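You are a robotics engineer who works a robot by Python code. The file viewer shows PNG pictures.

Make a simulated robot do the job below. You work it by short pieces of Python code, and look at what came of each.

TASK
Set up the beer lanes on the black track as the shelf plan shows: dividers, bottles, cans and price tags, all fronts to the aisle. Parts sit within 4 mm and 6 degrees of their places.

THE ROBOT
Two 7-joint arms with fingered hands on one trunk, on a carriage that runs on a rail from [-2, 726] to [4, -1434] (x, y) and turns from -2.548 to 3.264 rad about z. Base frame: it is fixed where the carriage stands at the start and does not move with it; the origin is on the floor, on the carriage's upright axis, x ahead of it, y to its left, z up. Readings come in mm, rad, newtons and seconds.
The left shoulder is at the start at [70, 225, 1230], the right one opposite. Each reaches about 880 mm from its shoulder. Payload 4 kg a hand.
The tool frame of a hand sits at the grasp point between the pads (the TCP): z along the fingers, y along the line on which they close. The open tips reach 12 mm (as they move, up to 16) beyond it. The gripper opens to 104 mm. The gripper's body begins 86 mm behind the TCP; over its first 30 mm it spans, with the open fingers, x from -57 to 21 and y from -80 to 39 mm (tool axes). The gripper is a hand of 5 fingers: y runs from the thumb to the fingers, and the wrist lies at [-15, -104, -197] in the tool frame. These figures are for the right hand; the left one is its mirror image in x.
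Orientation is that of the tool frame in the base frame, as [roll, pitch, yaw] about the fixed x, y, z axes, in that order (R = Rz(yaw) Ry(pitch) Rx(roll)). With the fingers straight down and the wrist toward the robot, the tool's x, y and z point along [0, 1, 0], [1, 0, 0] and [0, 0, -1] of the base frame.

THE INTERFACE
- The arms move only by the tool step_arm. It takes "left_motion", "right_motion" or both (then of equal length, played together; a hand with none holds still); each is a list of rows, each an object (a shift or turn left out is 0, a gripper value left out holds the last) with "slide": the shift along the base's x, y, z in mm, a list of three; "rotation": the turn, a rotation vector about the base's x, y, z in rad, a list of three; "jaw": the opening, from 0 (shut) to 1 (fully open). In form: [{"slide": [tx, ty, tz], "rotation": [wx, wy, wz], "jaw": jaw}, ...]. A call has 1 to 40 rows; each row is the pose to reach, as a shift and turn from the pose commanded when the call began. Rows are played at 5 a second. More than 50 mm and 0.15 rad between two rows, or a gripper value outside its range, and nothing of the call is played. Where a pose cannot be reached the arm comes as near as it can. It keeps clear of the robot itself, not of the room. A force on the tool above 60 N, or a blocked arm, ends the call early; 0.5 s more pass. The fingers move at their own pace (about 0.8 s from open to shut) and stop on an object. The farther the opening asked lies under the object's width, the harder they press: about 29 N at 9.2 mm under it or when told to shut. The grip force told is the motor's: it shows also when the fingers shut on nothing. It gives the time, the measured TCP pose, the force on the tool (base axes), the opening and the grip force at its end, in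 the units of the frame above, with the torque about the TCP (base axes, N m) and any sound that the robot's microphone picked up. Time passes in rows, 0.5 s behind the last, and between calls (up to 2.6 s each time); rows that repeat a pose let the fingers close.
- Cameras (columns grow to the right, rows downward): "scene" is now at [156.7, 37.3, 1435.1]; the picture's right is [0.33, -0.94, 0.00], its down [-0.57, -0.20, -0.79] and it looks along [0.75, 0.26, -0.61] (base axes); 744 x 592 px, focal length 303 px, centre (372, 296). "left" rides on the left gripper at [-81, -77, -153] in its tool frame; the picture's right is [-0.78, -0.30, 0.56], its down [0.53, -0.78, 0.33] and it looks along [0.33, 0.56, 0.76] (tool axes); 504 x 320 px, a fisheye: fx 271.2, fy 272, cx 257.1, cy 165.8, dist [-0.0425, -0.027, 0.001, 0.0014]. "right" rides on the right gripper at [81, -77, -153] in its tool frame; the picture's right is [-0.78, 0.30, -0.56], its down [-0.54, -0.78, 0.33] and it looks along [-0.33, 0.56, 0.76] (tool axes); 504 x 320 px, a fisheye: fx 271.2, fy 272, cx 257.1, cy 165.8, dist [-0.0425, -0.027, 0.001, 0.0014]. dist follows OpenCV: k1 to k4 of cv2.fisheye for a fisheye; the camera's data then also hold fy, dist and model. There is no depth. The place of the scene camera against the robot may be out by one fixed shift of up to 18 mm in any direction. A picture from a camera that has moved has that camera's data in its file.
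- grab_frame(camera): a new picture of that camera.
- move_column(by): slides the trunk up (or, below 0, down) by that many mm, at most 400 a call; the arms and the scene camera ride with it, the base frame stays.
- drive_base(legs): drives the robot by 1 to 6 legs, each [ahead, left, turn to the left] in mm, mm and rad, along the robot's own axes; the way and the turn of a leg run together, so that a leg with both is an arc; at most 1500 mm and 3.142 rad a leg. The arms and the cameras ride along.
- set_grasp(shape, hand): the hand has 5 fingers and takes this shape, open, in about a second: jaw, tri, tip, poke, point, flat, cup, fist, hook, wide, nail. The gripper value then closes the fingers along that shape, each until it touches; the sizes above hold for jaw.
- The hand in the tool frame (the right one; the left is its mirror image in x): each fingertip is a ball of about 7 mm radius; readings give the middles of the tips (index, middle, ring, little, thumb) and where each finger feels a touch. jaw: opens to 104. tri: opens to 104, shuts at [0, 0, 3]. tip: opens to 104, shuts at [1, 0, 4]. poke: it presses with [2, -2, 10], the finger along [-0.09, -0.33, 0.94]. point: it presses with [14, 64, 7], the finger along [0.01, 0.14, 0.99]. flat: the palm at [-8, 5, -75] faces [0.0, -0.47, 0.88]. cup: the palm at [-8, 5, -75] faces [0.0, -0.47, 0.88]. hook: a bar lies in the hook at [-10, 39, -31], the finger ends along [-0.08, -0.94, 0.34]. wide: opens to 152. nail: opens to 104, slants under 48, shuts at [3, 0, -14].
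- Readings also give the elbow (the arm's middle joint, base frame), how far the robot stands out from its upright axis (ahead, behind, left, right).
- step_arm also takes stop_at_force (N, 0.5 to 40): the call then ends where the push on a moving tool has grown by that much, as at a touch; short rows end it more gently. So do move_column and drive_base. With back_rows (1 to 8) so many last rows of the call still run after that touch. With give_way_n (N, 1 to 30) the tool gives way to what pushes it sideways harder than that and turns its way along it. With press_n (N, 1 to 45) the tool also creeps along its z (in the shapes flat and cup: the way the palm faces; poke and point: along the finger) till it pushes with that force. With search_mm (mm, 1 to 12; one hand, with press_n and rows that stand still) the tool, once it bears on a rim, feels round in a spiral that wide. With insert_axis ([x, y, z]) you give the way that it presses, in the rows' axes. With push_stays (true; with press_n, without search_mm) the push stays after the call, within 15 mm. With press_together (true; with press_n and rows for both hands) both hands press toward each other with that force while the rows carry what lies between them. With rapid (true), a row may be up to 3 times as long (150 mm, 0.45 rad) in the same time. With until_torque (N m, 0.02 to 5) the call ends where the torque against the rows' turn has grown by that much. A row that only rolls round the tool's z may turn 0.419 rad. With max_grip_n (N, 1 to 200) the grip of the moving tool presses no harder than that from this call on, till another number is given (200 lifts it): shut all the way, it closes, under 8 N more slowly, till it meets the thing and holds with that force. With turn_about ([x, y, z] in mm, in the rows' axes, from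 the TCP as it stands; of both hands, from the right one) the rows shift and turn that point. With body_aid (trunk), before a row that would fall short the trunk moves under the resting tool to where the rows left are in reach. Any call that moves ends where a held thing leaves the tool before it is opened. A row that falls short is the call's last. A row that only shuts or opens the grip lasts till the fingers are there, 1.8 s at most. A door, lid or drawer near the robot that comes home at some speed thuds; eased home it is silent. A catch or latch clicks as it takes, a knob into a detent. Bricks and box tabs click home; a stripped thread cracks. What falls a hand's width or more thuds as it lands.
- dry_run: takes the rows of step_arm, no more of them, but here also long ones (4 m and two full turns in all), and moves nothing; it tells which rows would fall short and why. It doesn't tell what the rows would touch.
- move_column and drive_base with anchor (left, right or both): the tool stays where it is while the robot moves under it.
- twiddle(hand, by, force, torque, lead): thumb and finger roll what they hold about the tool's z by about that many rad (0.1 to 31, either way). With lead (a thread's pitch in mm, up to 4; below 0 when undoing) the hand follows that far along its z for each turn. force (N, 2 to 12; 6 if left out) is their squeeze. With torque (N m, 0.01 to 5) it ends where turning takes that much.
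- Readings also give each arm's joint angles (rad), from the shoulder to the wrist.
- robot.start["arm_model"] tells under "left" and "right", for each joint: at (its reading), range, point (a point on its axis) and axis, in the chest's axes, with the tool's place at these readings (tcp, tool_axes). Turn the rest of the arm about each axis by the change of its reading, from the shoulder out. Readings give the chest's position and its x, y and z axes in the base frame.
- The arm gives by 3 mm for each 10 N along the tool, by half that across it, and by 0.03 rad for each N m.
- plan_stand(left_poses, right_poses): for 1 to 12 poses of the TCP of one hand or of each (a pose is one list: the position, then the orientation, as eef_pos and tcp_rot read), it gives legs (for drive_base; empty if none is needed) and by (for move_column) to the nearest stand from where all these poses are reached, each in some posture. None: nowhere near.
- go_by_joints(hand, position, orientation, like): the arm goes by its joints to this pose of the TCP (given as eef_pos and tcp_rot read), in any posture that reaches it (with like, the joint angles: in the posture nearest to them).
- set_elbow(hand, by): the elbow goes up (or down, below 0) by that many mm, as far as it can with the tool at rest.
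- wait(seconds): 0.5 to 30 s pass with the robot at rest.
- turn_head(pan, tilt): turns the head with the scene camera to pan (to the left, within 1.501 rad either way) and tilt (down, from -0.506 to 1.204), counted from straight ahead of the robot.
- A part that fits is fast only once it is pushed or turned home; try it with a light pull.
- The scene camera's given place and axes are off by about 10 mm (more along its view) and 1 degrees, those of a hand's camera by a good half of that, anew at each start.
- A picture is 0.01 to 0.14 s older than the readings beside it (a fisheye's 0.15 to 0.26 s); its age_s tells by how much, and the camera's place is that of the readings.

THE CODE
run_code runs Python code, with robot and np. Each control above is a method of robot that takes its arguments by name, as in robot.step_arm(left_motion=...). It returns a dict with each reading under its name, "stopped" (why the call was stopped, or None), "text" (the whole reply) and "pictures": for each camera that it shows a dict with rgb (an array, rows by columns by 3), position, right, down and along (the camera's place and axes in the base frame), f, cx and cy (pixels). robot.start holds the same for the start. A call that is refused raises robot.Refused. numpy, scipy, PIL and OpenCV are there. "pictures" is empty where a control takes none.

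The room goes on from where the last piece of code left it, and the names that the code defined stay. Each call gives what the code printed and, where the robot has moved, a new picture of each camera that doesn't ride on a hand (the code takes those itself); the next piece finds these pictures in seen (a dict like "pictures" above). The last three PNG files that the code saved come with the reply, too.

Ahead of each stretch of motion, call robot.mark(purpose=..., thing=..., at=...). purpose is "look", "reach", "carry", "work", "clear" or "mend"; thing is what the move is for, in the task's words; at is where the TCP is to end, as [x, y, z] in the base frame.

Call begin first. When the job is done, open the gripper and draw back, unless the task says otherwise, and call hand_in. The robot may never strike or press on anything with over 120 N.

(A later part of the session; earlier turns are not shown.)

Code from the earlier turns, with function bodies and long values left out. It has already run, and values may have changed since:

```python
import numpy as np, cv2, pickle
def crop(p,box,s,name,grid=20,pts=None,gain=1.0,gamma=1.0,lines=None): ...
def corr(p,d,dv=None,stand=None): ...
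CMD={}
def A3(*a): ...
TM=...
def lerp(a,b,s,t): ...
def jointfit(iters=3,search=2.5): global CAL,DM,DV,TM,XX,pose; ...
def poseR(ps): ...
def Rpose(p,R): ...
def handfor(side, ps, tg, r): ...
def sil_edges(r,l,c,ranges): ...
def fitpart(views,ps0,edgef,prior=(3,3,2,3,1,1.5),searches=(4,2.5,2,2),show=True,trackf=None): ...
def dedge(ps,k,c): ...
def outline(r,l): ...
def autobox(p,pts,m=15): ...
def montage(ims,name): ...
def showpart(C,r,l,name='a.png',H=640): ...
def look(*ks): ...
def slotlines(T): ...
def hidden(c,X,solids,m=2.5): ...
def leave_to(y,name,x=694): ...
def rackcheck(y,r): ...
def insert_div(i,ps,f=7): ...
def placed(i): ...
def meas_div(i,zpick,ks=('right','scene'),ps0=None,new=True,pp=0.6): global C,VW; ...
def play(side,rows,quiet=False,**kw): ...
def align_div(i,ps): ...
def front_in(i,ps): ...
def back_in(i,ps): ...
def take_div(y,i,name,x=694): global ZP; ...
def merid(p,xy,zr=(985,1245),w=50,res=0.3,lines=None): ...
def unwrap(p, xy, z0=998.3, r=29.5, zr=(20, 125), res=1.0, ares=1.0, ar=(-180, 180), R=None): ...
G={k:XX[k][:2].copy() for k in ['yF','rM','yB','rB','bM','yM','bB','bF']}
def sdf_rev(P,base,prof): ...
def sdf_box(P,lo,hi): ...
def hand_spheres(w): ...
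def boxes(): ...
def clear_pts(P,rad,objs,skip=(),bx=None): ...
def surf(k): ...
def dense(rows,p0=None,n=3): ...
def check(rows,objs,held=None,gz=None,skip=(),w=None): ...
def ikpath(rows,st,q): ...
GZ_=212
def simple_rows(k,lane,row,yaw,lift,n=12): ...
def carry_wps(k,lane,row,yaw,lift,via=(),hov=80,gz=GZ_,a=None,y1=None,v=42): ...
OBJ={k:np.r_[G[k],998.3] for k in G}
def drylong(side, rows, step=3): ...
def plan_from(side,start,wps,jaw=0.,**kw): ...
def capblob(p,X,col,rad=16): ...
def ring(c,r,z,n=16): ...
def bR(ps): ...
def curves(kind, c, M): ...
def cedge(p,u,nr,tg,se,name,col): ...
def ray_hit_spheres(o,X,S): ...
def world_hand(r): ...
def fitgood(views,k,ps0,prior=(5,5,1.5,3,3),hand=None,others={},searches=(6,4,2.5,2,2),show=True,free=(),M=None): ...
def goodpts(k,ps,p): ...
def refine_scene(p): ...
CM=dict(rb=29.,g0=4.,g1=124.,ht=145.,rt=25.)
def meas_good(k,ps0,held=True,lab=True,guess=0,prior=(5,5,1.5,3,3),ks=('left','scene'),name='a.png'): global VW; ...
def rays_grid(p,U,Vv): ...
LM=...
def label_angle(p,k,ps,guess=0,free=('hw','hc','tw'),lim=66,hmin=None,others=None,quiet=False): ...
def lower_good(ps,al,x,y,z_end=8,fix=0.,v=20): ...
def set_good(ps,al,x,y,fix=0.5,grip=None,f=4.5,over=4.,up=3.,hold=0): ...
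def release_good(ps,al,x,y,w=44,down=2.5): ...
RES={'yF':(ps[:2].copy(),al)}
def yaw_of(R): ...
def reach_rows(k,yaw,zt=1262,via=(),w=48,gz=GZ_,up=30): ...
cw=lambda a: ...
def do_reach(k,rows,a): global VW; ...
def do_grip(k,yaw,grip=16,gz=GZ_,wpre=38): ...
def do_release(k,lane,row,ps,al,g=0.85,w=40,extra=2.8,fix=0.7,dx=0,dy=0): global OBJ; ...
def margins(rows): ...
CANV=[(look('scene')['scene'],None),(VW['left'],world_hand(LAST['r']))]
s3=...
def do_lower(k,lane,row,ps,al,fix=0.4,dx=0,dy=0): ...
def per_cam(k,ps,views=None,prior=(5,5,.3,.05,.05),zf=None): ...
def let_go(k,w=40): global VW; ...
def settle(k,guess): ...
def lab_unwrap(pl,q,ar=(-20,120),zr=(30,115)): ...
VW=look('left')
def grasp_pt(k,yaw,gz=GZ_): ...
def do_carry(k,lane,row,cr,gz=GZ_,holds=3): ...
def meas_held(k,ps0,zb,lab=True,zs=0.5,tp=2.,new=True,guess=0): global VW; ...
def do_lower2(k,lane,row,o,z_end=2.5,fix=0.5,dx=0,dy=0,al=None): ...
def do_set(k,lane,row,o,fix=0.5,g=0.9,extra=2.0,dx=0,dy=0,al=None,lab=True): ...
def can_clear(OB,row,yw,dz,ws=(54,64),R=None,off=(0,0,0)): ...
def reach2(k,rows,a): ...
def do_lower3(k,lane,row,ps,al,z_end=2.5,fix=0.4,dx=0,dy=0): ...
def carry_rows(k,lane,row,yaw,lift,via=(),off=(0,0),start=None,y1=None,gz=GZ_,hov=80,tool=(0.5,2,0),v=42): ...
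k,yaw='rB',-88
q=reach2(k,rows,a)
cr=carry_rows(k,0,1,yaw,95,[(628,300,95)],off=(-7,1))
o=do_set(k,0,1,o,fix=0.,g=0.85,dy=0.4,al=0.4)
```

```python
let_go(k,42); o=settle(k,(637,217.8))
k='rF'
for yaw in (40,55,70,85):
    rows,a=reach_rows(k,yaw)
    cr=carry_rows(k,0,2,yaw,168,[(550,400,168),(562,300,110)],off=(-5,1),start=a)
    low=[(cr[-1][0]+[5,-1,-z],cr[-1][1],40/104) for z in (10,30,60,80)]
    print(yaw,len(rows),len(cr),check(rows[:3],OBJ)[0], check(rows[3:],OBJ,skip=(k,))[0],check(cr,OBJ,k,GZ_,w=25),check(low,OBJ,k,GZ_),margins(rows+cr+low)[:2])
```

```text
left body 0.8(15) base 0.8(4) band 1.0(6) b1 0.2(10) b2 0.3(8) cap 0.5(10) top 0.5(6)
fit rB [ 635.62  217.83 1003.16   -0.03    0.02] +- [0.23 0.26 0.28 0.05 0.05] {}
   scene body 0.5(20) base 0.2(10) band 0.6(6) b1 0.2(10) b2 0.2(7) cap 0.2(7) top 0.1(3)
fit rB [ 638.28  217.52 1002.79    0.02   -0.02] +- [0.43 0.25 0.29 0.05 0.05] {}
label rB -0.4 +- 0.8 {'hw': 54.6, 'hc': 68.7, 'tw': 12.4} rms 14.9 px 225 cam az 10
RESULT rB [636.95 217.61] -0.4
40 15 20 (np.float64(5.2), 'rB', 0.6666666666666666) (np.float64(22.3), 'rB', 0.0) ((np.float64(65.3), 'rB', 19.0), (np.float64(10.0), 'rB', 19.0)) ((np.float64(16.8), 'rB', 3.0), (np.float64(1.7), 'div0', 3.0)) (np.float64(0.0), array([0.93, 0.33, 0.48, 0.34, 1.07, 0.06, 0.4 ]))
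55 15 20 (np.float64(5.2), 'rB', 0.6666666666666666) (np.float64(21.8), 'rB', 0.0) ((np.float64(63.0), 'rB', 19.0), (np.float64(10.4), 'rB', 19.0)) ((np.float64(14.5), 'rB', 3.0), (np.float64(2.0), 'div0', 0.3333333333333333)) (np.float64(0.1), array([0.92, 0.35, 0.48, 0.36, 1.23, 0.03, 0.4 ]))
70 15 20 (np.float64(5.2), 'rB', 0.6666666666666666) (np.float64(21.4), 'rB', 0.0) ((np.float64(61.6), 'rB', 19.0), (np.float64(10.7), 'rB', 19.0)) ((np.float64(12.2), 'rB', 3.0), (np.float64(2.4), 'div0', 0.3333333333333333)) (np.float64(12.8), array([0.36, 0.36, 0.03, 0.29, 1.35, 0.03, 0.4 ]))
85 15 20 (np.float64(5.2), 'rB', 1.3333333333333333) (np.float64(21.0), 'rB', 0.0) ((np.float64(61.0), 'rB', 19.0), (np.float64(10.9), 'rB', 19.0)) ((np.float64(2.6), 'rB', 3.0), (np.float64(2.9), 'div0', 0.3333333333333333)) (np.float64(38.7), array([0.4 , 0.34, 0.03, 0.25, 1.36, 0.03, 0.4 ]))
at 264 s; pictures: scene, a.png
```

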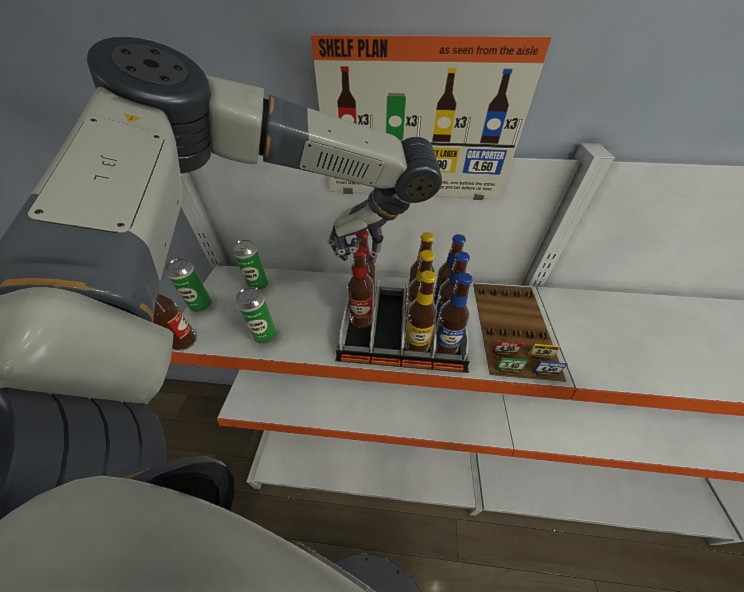

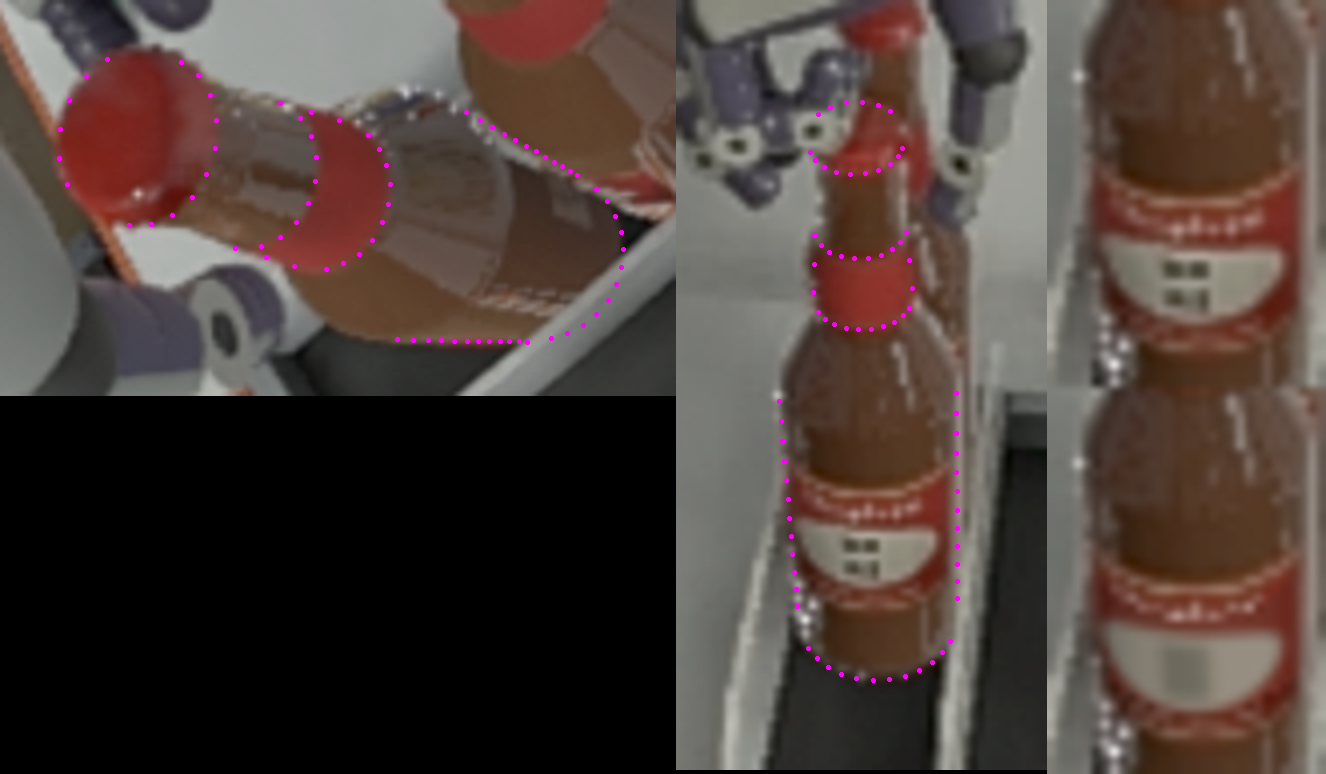

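```python
k,yaw='rF',32
rows,a=reach_rows(k,yaw)
cr=carry_rows(k,0,2,yaw,168,[(550,400,168),(562,300,110)],off=(-5,1),start=a)
low=[(cr[-1][0]+[5,-1,-z],cr[-1][1],40/104) for z in (10,30,60,80)]
ok=drylong('left',rows+cr+low,2); print(ok,check(rows[3:],OBJ,skip=(k,))[0],check(cr,OBJ,k,GZ_,w=25),check(low,OBJ,k,GZ_),margins(rows+cr+low))
assert ok
q=reach2(k,rows,a)
```

```text
every row is in reach
left 
True (np.float64(22.5), 'rB', 0.0) ((np.float64(66.8), 'rB', 19.0), (np.float64(9.7), 'rB', 19.0)) ((np.float64(17.3), 'rB', 3.0), (np.float64(1.5), 'div0', 0.3333333333333333)) (np.float64(0.0), array([0.93, 0.32, 0.48, 0.33, 0.98, 0.09, 0.4 ]), array([ 1.12,  1.35, -1.11,  1.92,  1.78, -1.04, -0.49]))
t 267.6 n 16 stop  pos [ 528.1  638.6 1237. ] err [ 0.73 -1.55 -0.3 ] rerr [0.28 0.42 0.33] F [0.9, 0.5, 0.3] T [-0.01, 0.01, 0.01] w 46.9 gf 0.0
[2.19, 2.239, -1.78, 2.021, 0.901, -1.517, 0.705] [142.3, 644.0, 1308.1]
cap [ 528.63  633.55 1223.5 ] model [528.74 641.35]
   left body 0.7(24) base 0.2(12) band 0.6(6) b1 0.2(10) b2 0.1(8) cap 0.3(10) top 0.3(6)
fit rF [528.56 642.39 998.31   0.     0.01] +- [0.16 0.18 0.1  0.02 0.02] {}
at 268 s; pictures: scene, a.png
```

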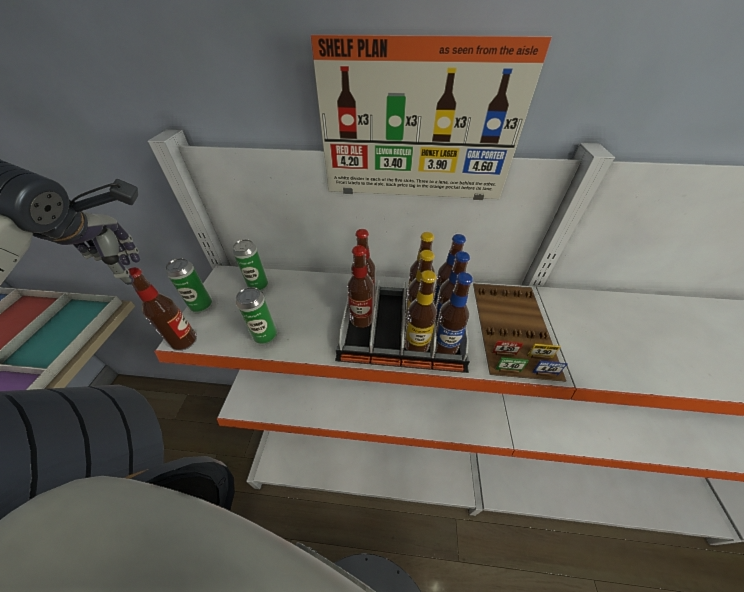

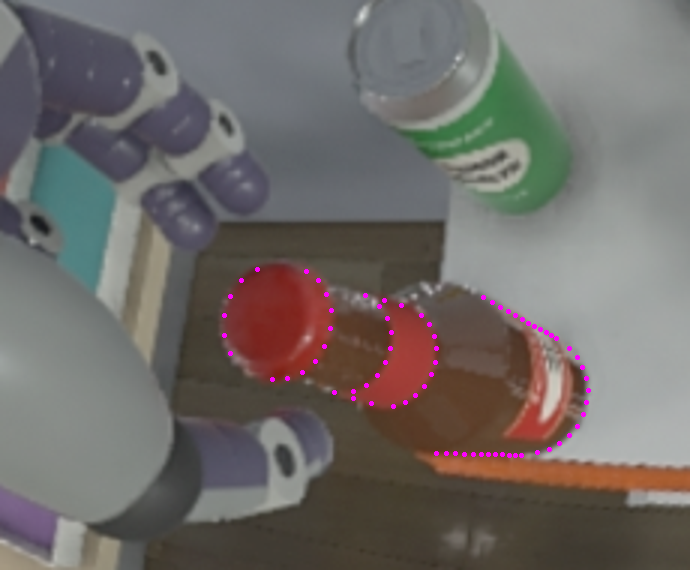

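```python
CANS2=corr(look('scene')['scene'],np.zeros(6),DV['S7'])
G[k]=q[:2].copy()
r=do_grip(k,yaw)
cr=carry_rows(k,0,2,yaw,168,[(550,400,168),(562,300,110)],off=(-5,1))
print(check(cr,OBJ,k,GZ_,w=25))
o=do_carry(k,0,2,cr,holds=2)
```

```text
t 269.9 n 4 stop  pos [ 525.9  641.2 1210.9] err [-1.29  0.02  0.6 ] rerr [0.42 0.51 0.5 ] F [0.0, 1.1, 0.6] T [-0.01, -0.02, 0.02] w 21.6 gf 11.5
     left_touch [[-6.7, 11.3, 3.9], [5.7, 10.1, 5.5], None, None, [0.8, -12.9, 2.5]]
[[-8.9, 16.5, 3.4], [8.7, 15.1, 2.0], [25.1, -6.5, -57.1], [36.0, -8.2, -63.7], [-0.4, -18.7, 2.5]]
((np.float64(66.8), 'rB', 19.0), (np.float64(9.7), 'rB', 19.0))
t 274.4 n 22 stop  pos [ 567.1  220.4 1294.9] err [-1.19  0.83  0.2 ] rerr [ 0.29 -0.13  0.17] F [0.03, -0.05, -5.36] T [-0.01, 0.0, 0.02] w 18.2 gf 16.1
     left_touch [[-7.4, 11.9, 4.5], [6.4, 11.0, 6.1], None, None, [-0.4, -13.1, 3.0]]
[2.053, 1.363, -1.904, 1.925, 1.979, -1.082, -0.463] [[-8.9, 16.5, 3.4], [9.2, 13.5, 4.0], [24.7, -4.4, -65.6], [36.8, -5.2, -69.9], [0.0, -19.1, 3.1]]
  left base [ 563.92  222.6  1083.37] tilt [0.97 0.04] top [ 564.1   218.74 1311.34]
  both base [ 564.37  223.45 1086.04] tilt [ 0.9 -0.5] top [ 562.37  219.89 1314.01]
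 scene base [ 568.98  224.67 1082.51] tilt [ 0.88 -0.62] top [ 566.53  221.18 1310.47]
label rF -5.6 +- 0.6 {'hw': 55.5, 'hc': 67.4, 'tw': 12.9} rms 18.4 px 318 cam az 11
at 274 s; pictures: scene, a.png
```

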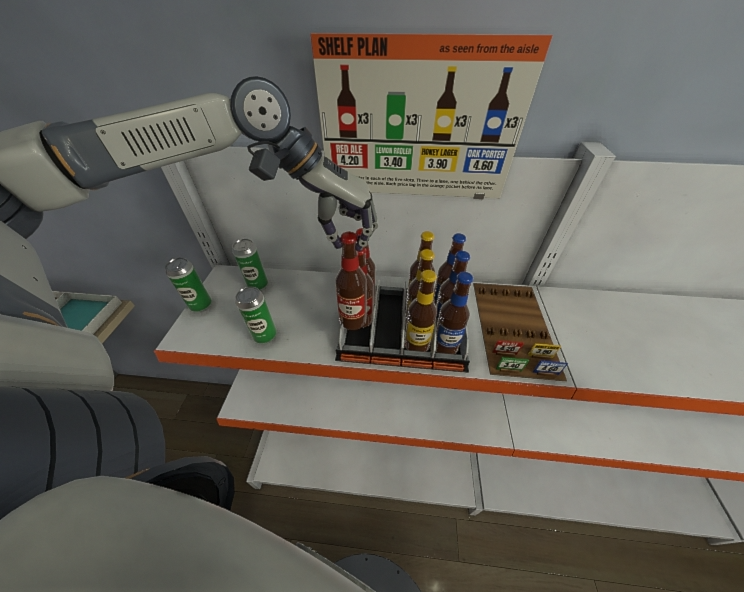

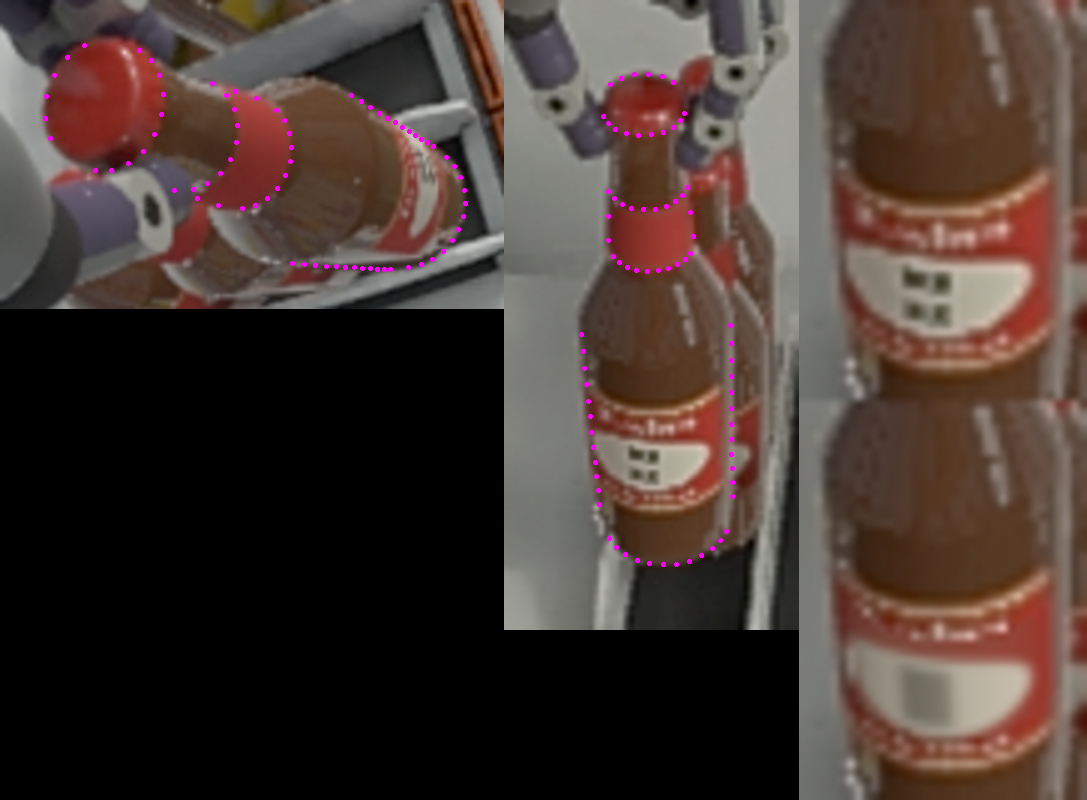

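```python
o=do_lower3(k,0,2,np.r_[566.8,223.6,1082.8,0.9,-0.3],-5,z_end=23,fix=0.4,dx=0.,dy=0.6)
```

```text
t 277.1 n 5 stop  pos [ 577.3  216.1 1238.1] err [1.1  1.46 0.27] rerr [ 0.21 -0.07  0.27] F [-0.29, 0.33, -5.6] T [-0.01, -0.04, 0.0] w 17.7 gf 16.2
     left_touch [[-6.8, 11.5, 4.2], [6.5, 10.6, 6.3], None, None, [-0.8, -12.5, 2.8]]
[[-8.9, 16.5, 3.4], [9.4, 14.3, 3.8], [24.8, -4.1, -64.9], [36.8, -5.2, -69.9], [0.0, -19.1, 3.1]]
  left base [ 570.53  216.4  1025.42] tilt [0.44 0.92] top [ 574.2   214.63 1253.38]
  both base [ 570.11  217.46 1026.37] tilt [0.62 0.89] top [ 573.66  215.   1254.33]
 scene base [ 574.59  219.01 1025.02] tilt [0.93 0.06] top [ 574.81  215.31 1252.99]
label rF 0.2 +- 0.7 {'hw': 54.3, 'hc': 68.2, 'tw': 13.1} rms 19.1 px 258 cam az 10
at 277 s; pictures: scene, a.png
```

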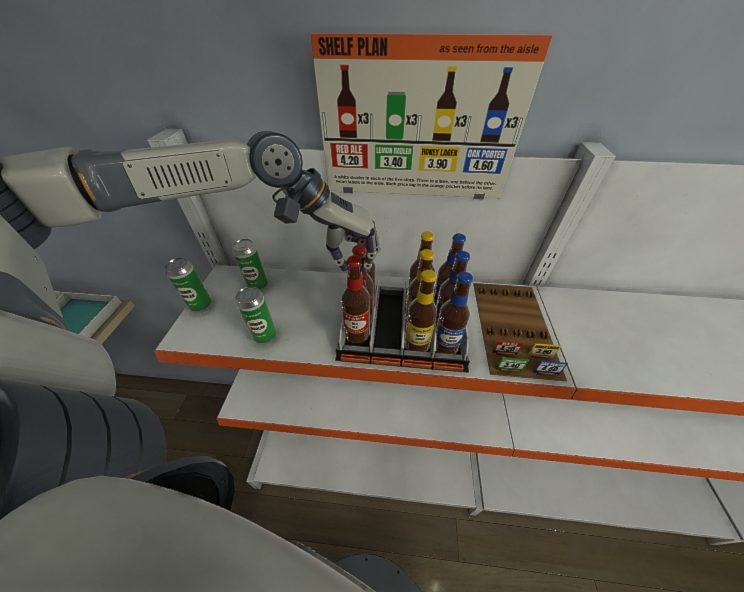

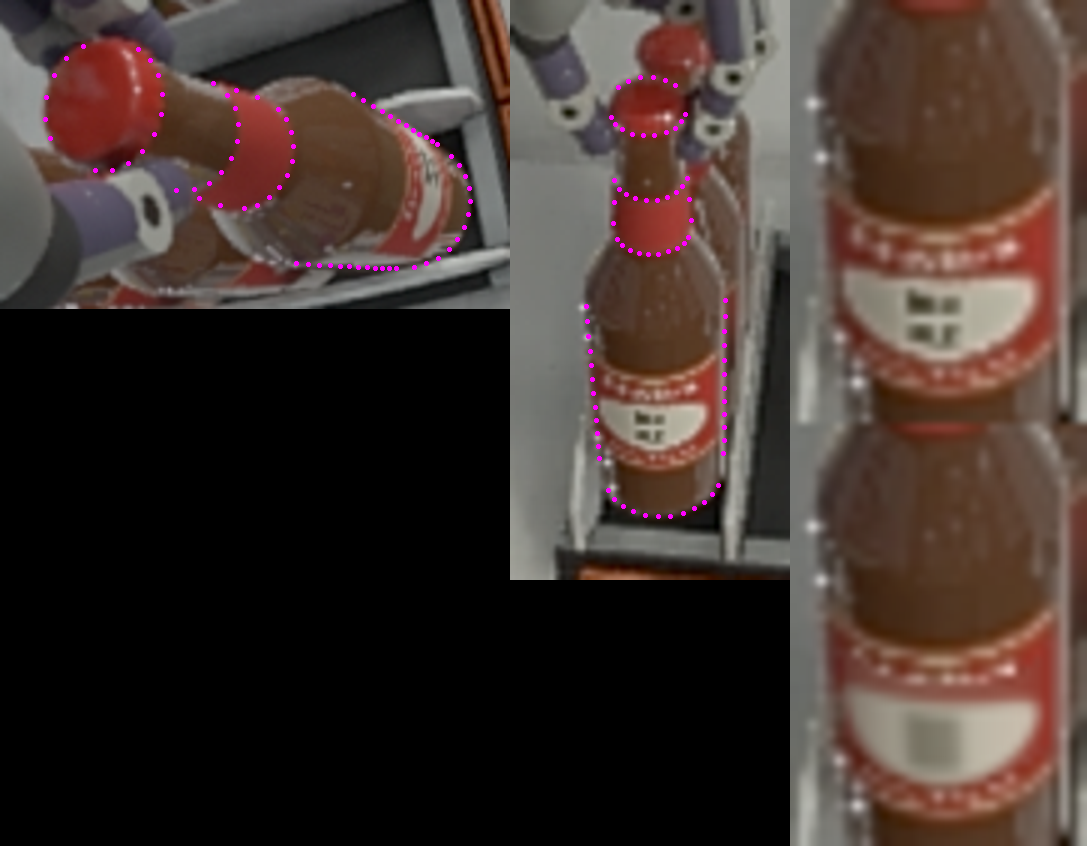

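```python
pts=np.vstack([np.linspace((x_,150,1022.2),(x_,250,1022.2),21) for x_ in (528.6,541.5)])
pl=VW['left']; p=VW['scene']
ims=[crop(pl,(300,140,400,250),8,'a.png',grid=0,gamma=.6,pts=np.r_[pts,ring(o['left'][:2],29,1026.5)]),crop(p,(335,325,395,370),14,'a.png',grid=0,gamma=.6,pts=np.r_[pts,ring(o['scene'][:2],29,1026.5)])]
montage(ims,'a.png')
```

```text
at 277 s; pictures: a.png
```

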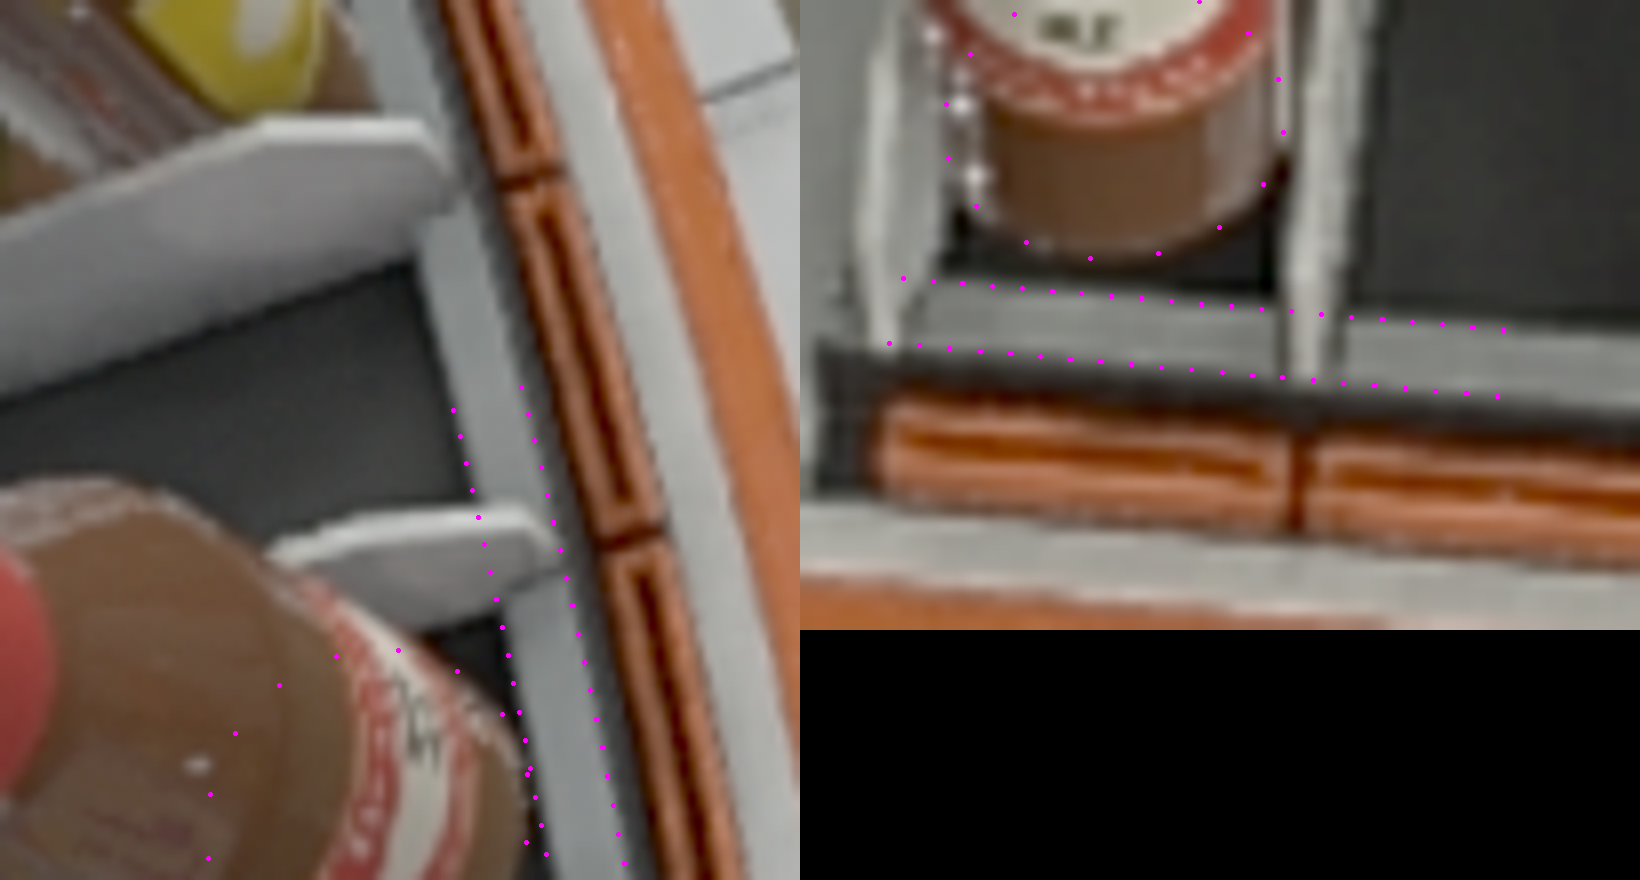

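```python
p_,R_=CMD['left']; q=p_+[1.3,-0.3,0]; h=22.6
r=play('left',[(q+[0,0,-z],R_,0.) for z in (0.5,5,10,15,20,h+0.3,h+2.0,h+2.0)],stop_at_force=10)
o=meas_held(k,A3(574,217.5),TM['zf']+0.1,zs=0.2,tp=1.)
```

```text
t 278.9 n 8 stop  pos [ 577.   215.5 1215.5] err [-0.5   1.16  2.27] rerr [ 0.1  -0.1   0.27] F [-0.2, 0.5, -1.2] T [-0.04, -0.03, 0.01] w 17.7 gf 16.0
     left_touch [[-7.0, 12.7, 4.5], [5.3, 10.9, 6.1], None, None, [-0.2, -12.8, 2.1]]
  left base [ 572.32  216.59 1003.06] tilt [0.61 0.5 ] top [ 574.31  214.14 1231.04]
  both base [ 571.62  217.02 1003.37] tilt [0.51 0.73] top [ 574.54  214.98 1231.34]
 scene base [ 574.27  218.43 1003.01] tilt [0.66 0.26] top [ 575.31  215.8  1231.  ]
label rF -0.9 +- 0.7 {'hw': 54.5, 'hc': 69.6, 'tw': 11.5} rms 18.7 px 237 cam az 10
at 279 s; pictures: scene, a.png
```

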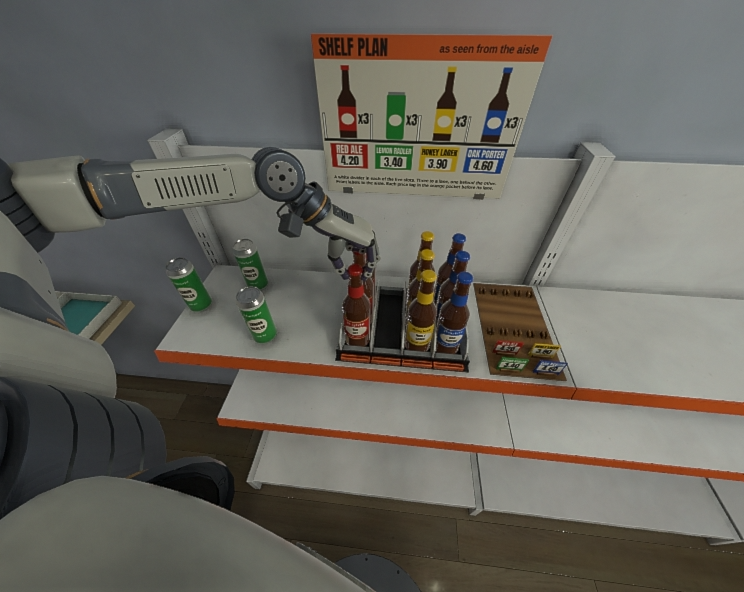

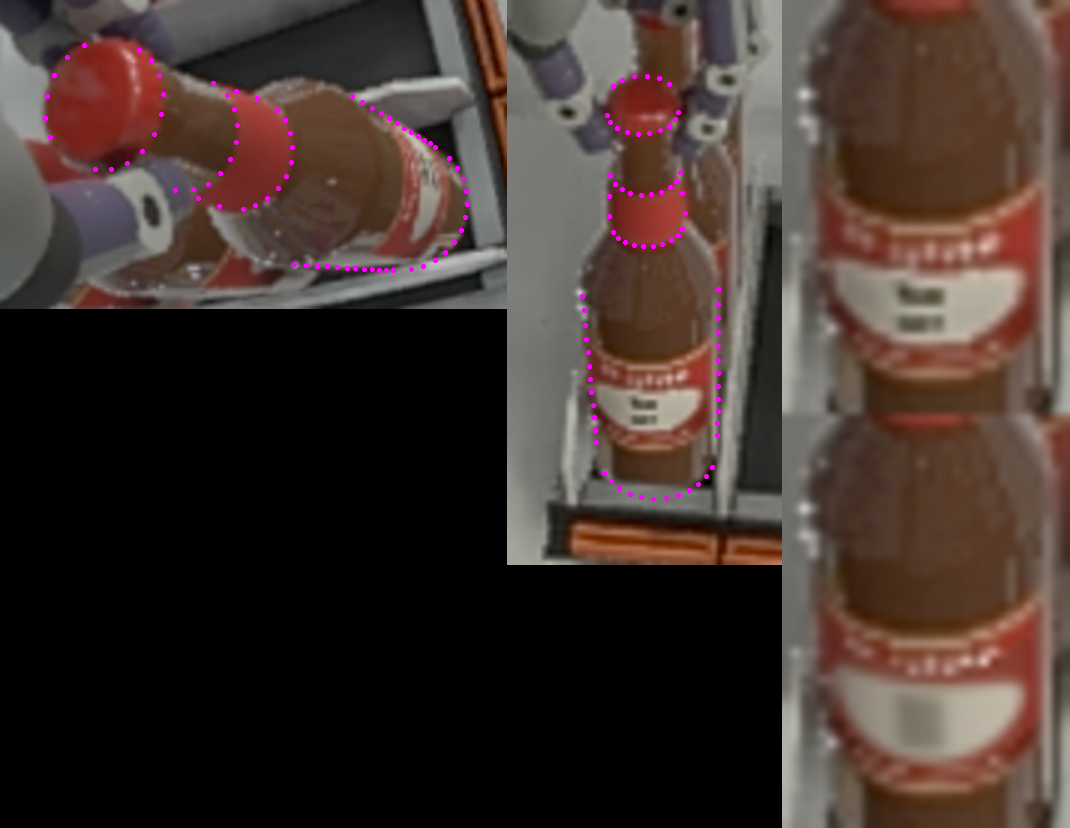

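```python
let_go(k,42); o=settle(k,(573.5,217.5))
CANS3=VW['scene']
print(RES); print(CM); print(len(CANV))
```

```text
left body 0.6(22) base 0.2(4) band 1.0(6) b1 0.3(10) b2 0.2(8) cap 0.4(9) top 0.6(6)
fit rF [ 572.16  217.45 1003.02   -0.02    0.01] +- [0.25 0.22 0.28 0.05 0.05] {}
   scene body 0.4(22) base 0.9(2) band 0.1(5) b1 0.1(10) b2 0.1(7) cap 0.0(10) top 0.2(6)
fit rF [ 573.49  218.49 1002.92   -0.01   -0.  ] +- [0.43 0.22 0.3  0.05 0.05] {}
label rF 0.4 +- 0.7 {'hw': 53.3, 'hc': 69.4, 'tw': 12.7} rms 18.0 px 244 cam az 11
RESULT rF [572.82 218.18] 0.4
{'yF': (array([701.36,  76.12]), np.float64(2.204923617316494)), 'bB': (array([698.69,   6.88]), np.float64(-2.2025758990805975)), 'bM': (array([639.85,   6.58]), np.float64(-0.09804740003384058)), 'bF': (array([573.24,   8.71]), np.float64(2.0020415110383607)), 'yB': (array([635.77,  77.07]), np.float64(0.5871038938191887)), 'yM': (array([572.47,  75.78]), np.float64(0.7032794396939466)), 'rM': (array([699.12, 217.77]), np.float64(0.3912643363744747)), 'rB': (array([636.95, 217.61]), np.float64(-0.3868602203302085)), 'rF': (array([572.82, 218.18]), np.float64(0.4022124584920329))}
{'rb': 29.0, 'g0': 4.0, 'g1': 124.0, 'ht': 145.0, 'rt': 25.0}
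6
at 281 s; pictures: scene, a.png
```

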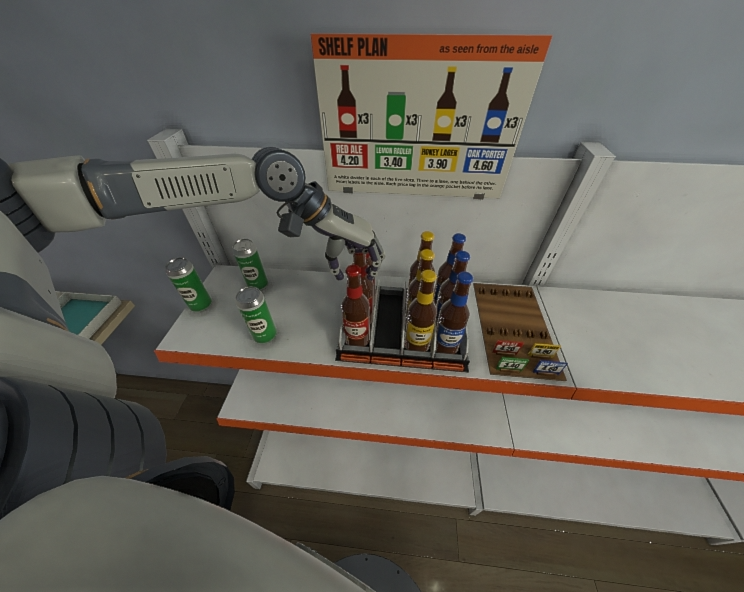

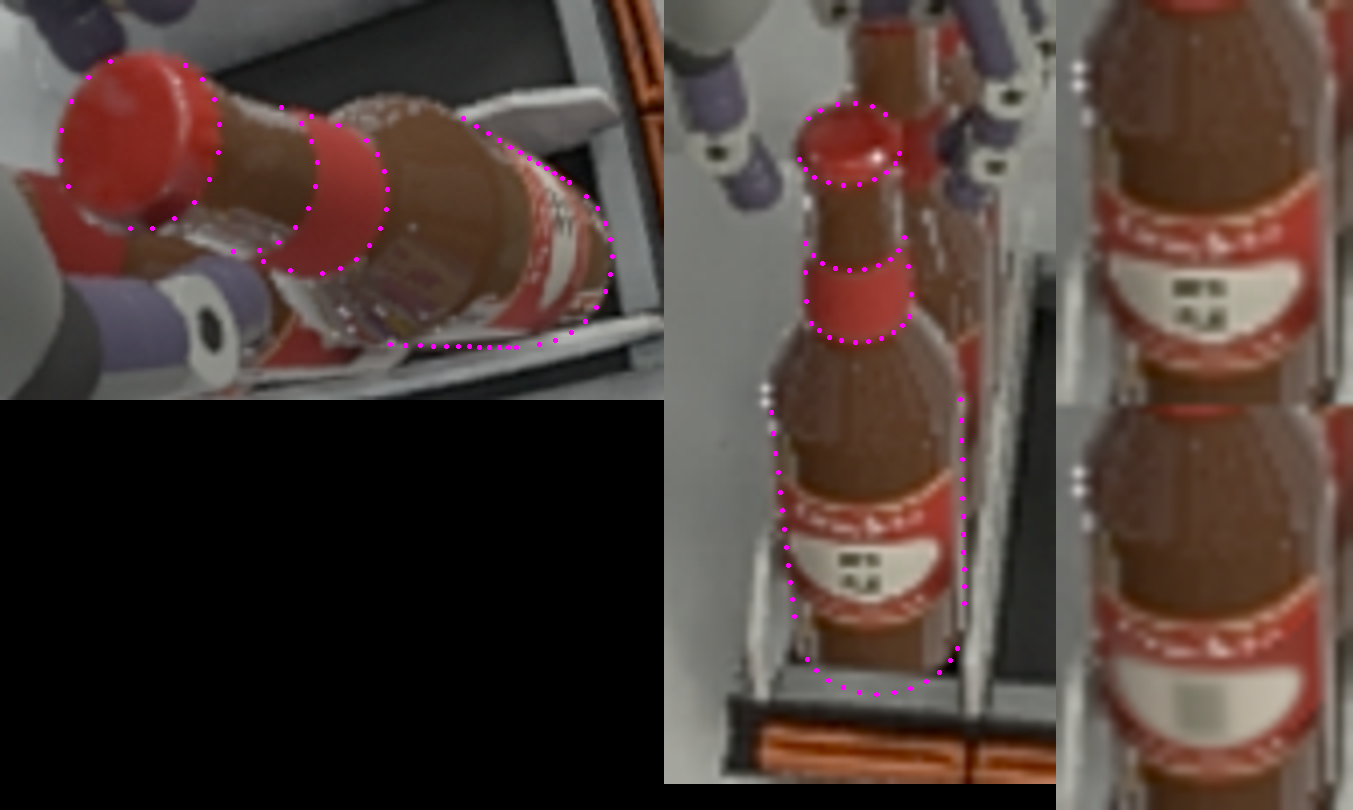

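```python
ims=[]
for kk,idx in (('c2',2),('c3',5),('c1',1)):
    pl,hd=CANV[idx]
    vs={'left':pl,'scene':CANS3}
    x=fitgood(vs,kk,np.r_[OBJ[kk],0,0],prior=(8,8,.1,.02,.02),hand=hd,others={},free=('rb','g0','g1','ht','rt'),searches=(8,6,4,2.5,2,2))
    Mx=dict(CM,**dict(zip(('rb','g0','g1','ht','rt'),x[5:])))
    for v,p in vs.items():
        pts=np.array([X for n,X,T in curves('c',p['position']-x[:3],Mx)])+x[:3]
        ims.append(crop(p,autobox(p,pts,8),6 if v=='left' else 7,'a.png',grid=0,gamma=.7,pts=pts))
montage(ims,'a.png')
```

```text
left base 0.3(12) g1 0.1(13) top 1.0(10)
   scene body 0.1(23) base 0.4(7) g1 0.0(12) top 0.9(10)
fit c2 [735.03 531.65 998.32   0.     0.  ] +- [0.52 0.35 0.1  0.02 0.02] {'rb': 27.8, 'g0': 8.8, 'g1': 125.8, 'ht': 144.7, 'rt': 24.7}
   left base 0.2(12) g1 0.1(13) top 0.9(10)
   scene body 0.2(23) base 0.2(12) g1 0.1(14) top 0.3(9)
fit c3 [643.86 657.6  998.31  -0.    -0.  ] +- [0.43 0.46 0.1  0.02 0.02] {'rb': 27.7, 'g0': 9.7, 'g1': 125.7, 'ht': 143.3, 'rt': 26.0}
   left body 0.8(15) base 1.4(7) g1 1.0(11) top 2.2(1)
   scene body 0.2(24) base 0.2(12) g1 0.2(13) top 0.3(10)
fit c1 [564.   449.43 998.32  -0.     0.  ] +- [0.28 0.24 0.1  0.02 0.02] {'rb': 28.0, 'g0': 8.7, 'g1': 124.7, 'ht': 146.9, 'rt': 25.4}
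at 281 s; pictures: none, as the robot has not moved
```

```python
print([i.size for i in ims])
montage(ims[:4],'a.png'); montage(ims[4:],'b.png')
```

```text
[(558, 528), (357, 469), (534, 558), (434, 476), (606, 474), (392, 504)]
at 281 s; pictures: a.png, b.png
```

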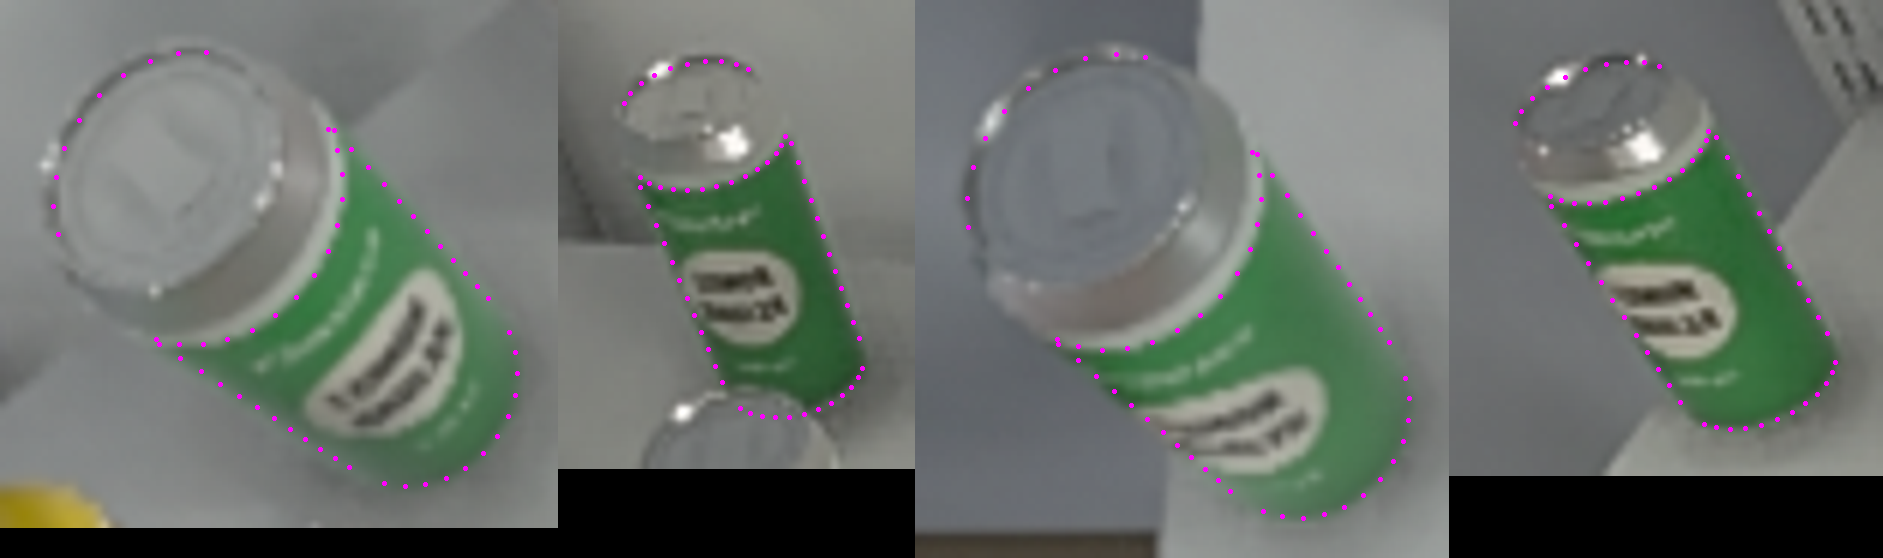

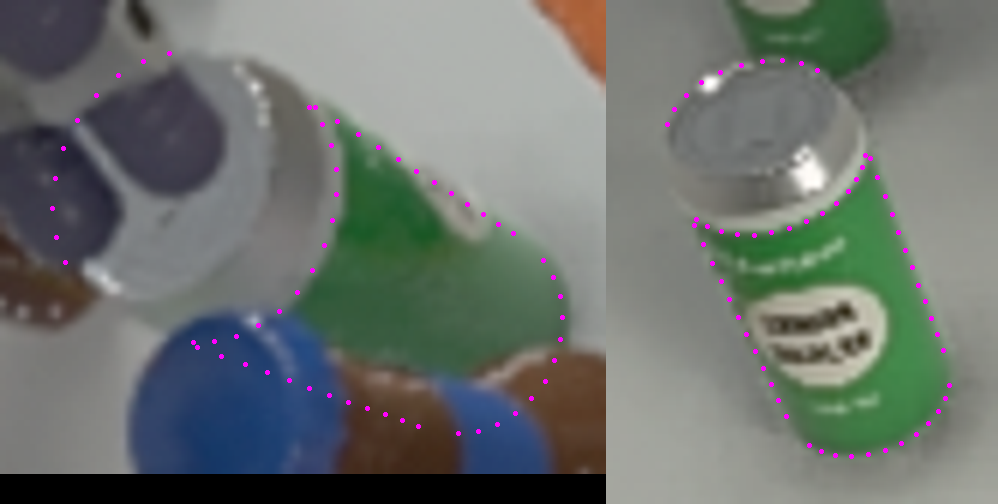

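```python
CM.update(rb=28.0,g0=9.,g1=125.7,ht=144.5,rt=25.3)
s4=s3.replace("r=29.3; ss=4","r=28.2 if k[0]=='c' else 29.3; ss=4"); exec(s4)
ims=[]; LM['c'].update(hw=48,hh=24,hc=67)
for kk,idx,g0,st in (('c2',2,8,(735,531.6)),('c3',5,-10,(643.9,657.6)),('c1',3,13,(564,449.4))):
    pl,hd=CANV[idx]
    for nm,p in (('scene',CANS3),('scene',CANS2),('left',pl)):
        try:
            x=fitgood({nm:p},kk,np.r_[st,998.3,0,0],prior=(8,8,.1,.02,.02),hand=hd if nm=='left' else None,others={},searches=(4,2.5,2,2))
            c_,_,I=label_angle(p,kk,x,g0,free=('hw','hc','tw','hh','th'),lim=72); 
            if p is not CANS2: ims.append(I)
        except Exception as e: print(kk,nm,e)
montage(ims,'a.png')
```

```text
scene body 0.2(23) base 0.3(8) g1 0.1(12) top 0.8(10)
fit c2 [735.97 532.32 998.3    0.    -0.  ] +- [0.43 0.32 0.1  0.02 0.02] {}
label c2 12.2 +- 0.6 {'hw': 46.8, 'hc': 72.5, 'tw': 33.2, 'hh': 23.9, 'th': 13.7} rms 13.7 px 340 cam az 34
   scene body 0.1(23) base 0.1(9) g1 0.2(12) top 0.5(10)
fit c2 [735.94 532.53 998.3    0.    -0.  ] +- [0.41 0.31 0.1  0.02 0.02] {}
label c2 12.5 +- 0.6 {'hw': 47.1, 'hc': 72.4, 'tw': 32.5, 'hh': 24.1, 'th': 13.9} rms 17.6 px 332 cam az 34
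   left body 0.3(24) base 0.2(12) g1 0.1(13) top 1.0(10)
fit c2 [735.19 531.56 998.3    0.     0.  ] +- [0.29 0.22 0.1  0.02 0.02] {}
label c2 13.3 +- 0.2 {'hw': 45.7, 'hc': 73.2, 'tw': 33.7, 'hh': 23.6, 'th': 14.0} rms 15.0 px 728 cam az 15
   scene body 0.2(23) base 0.2(12) g1 0.1(14) top 0.5(10)
fit c3 [644.65 658.31 998.29   0.    -0.  ] +- [0.32 0.31 0.1  0.02 0.02] {}
label c3 10.1 +- 0.8 {'hw': 46.9, 'hc': 72.8, 'tw': 32.9, 'hh': 23.9, 'th': 13.6} rms 16.9 px 418 cam az 46
   scene body 0.3(23) base 0.2(12) g1 0.1(14) top 0.5(10)
fit c3 [644.83 658.45 998.3    0.    -0.  ] +- [0.32 0.32 0.1  0.02 0.02] {}
label c3 9.6 +- 0.8 {'hw': 47.4, 'hc': 72.6, 'tw': 32.3, 'hh': 24.1, 'th': 14.1} rms 16.1 px 414 cam az 46
   left body 0.4(21) base 0.1(12) g1 0.2(13) top 0.7(10)
fit c3 [643.88 657.9  998.3    0.     0.  ] +- [0.26 0.26 0.1  0.02 0.02] {}
label c3 9.0 +- 0.7 {'hw': 47.0, 'hc': 73.6, 'tw': 34.9, 'hh': 24.1, 'th': 13.5} rms 13.1 px 726 cam az 43
   scene body 0.2(24) base 0.1(12) g1 0.1(13) top 0.7(9)
fit c1 [564.29 449.33 998.3    0.    -0.  ] +- [0.29 0.24 0.1  0.02 0.02] {}
label c1 18.1 +- 0.5 {'hw': 46.6, 'hc': 72.8, 'tw': 32.6, 'hh': 24.1, 'th': 13.6} rms 22.4 px 400 cam az 37
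   scene body 0.2(24) base 0.1(12) g1 0.1(13) top 0.8(10)
fit c1 [564.33 449.38 998.3    0.    -0.  ] +- [0.29 0.24 0.1  0.02 0.02] {}
label c1 17.9 +- 0.6 {'hw': 47.0, 'hc': 72.6, 'tw': 32.7, 'hh': 23.7, 'th': 14.0} rms 21.4 px 397 cam az 37
   left body 0.2(1) base 0.1(10) g1 0.1(3) top 1.5(2)
fit c1 [565.41 450.61 998.31  -0.    -0.  ] +- [0.74 0.54 0.1  0.02 0.02] {}
label c1 11.1 +- 3.5 {'hw': 48.1, 'hc': 68.8, 'tw': 33.0, 'hh': 24.0, 'th': 13.0} rms 14.3 px 715 cam az 106
at 281 s; pictures: a.png
```

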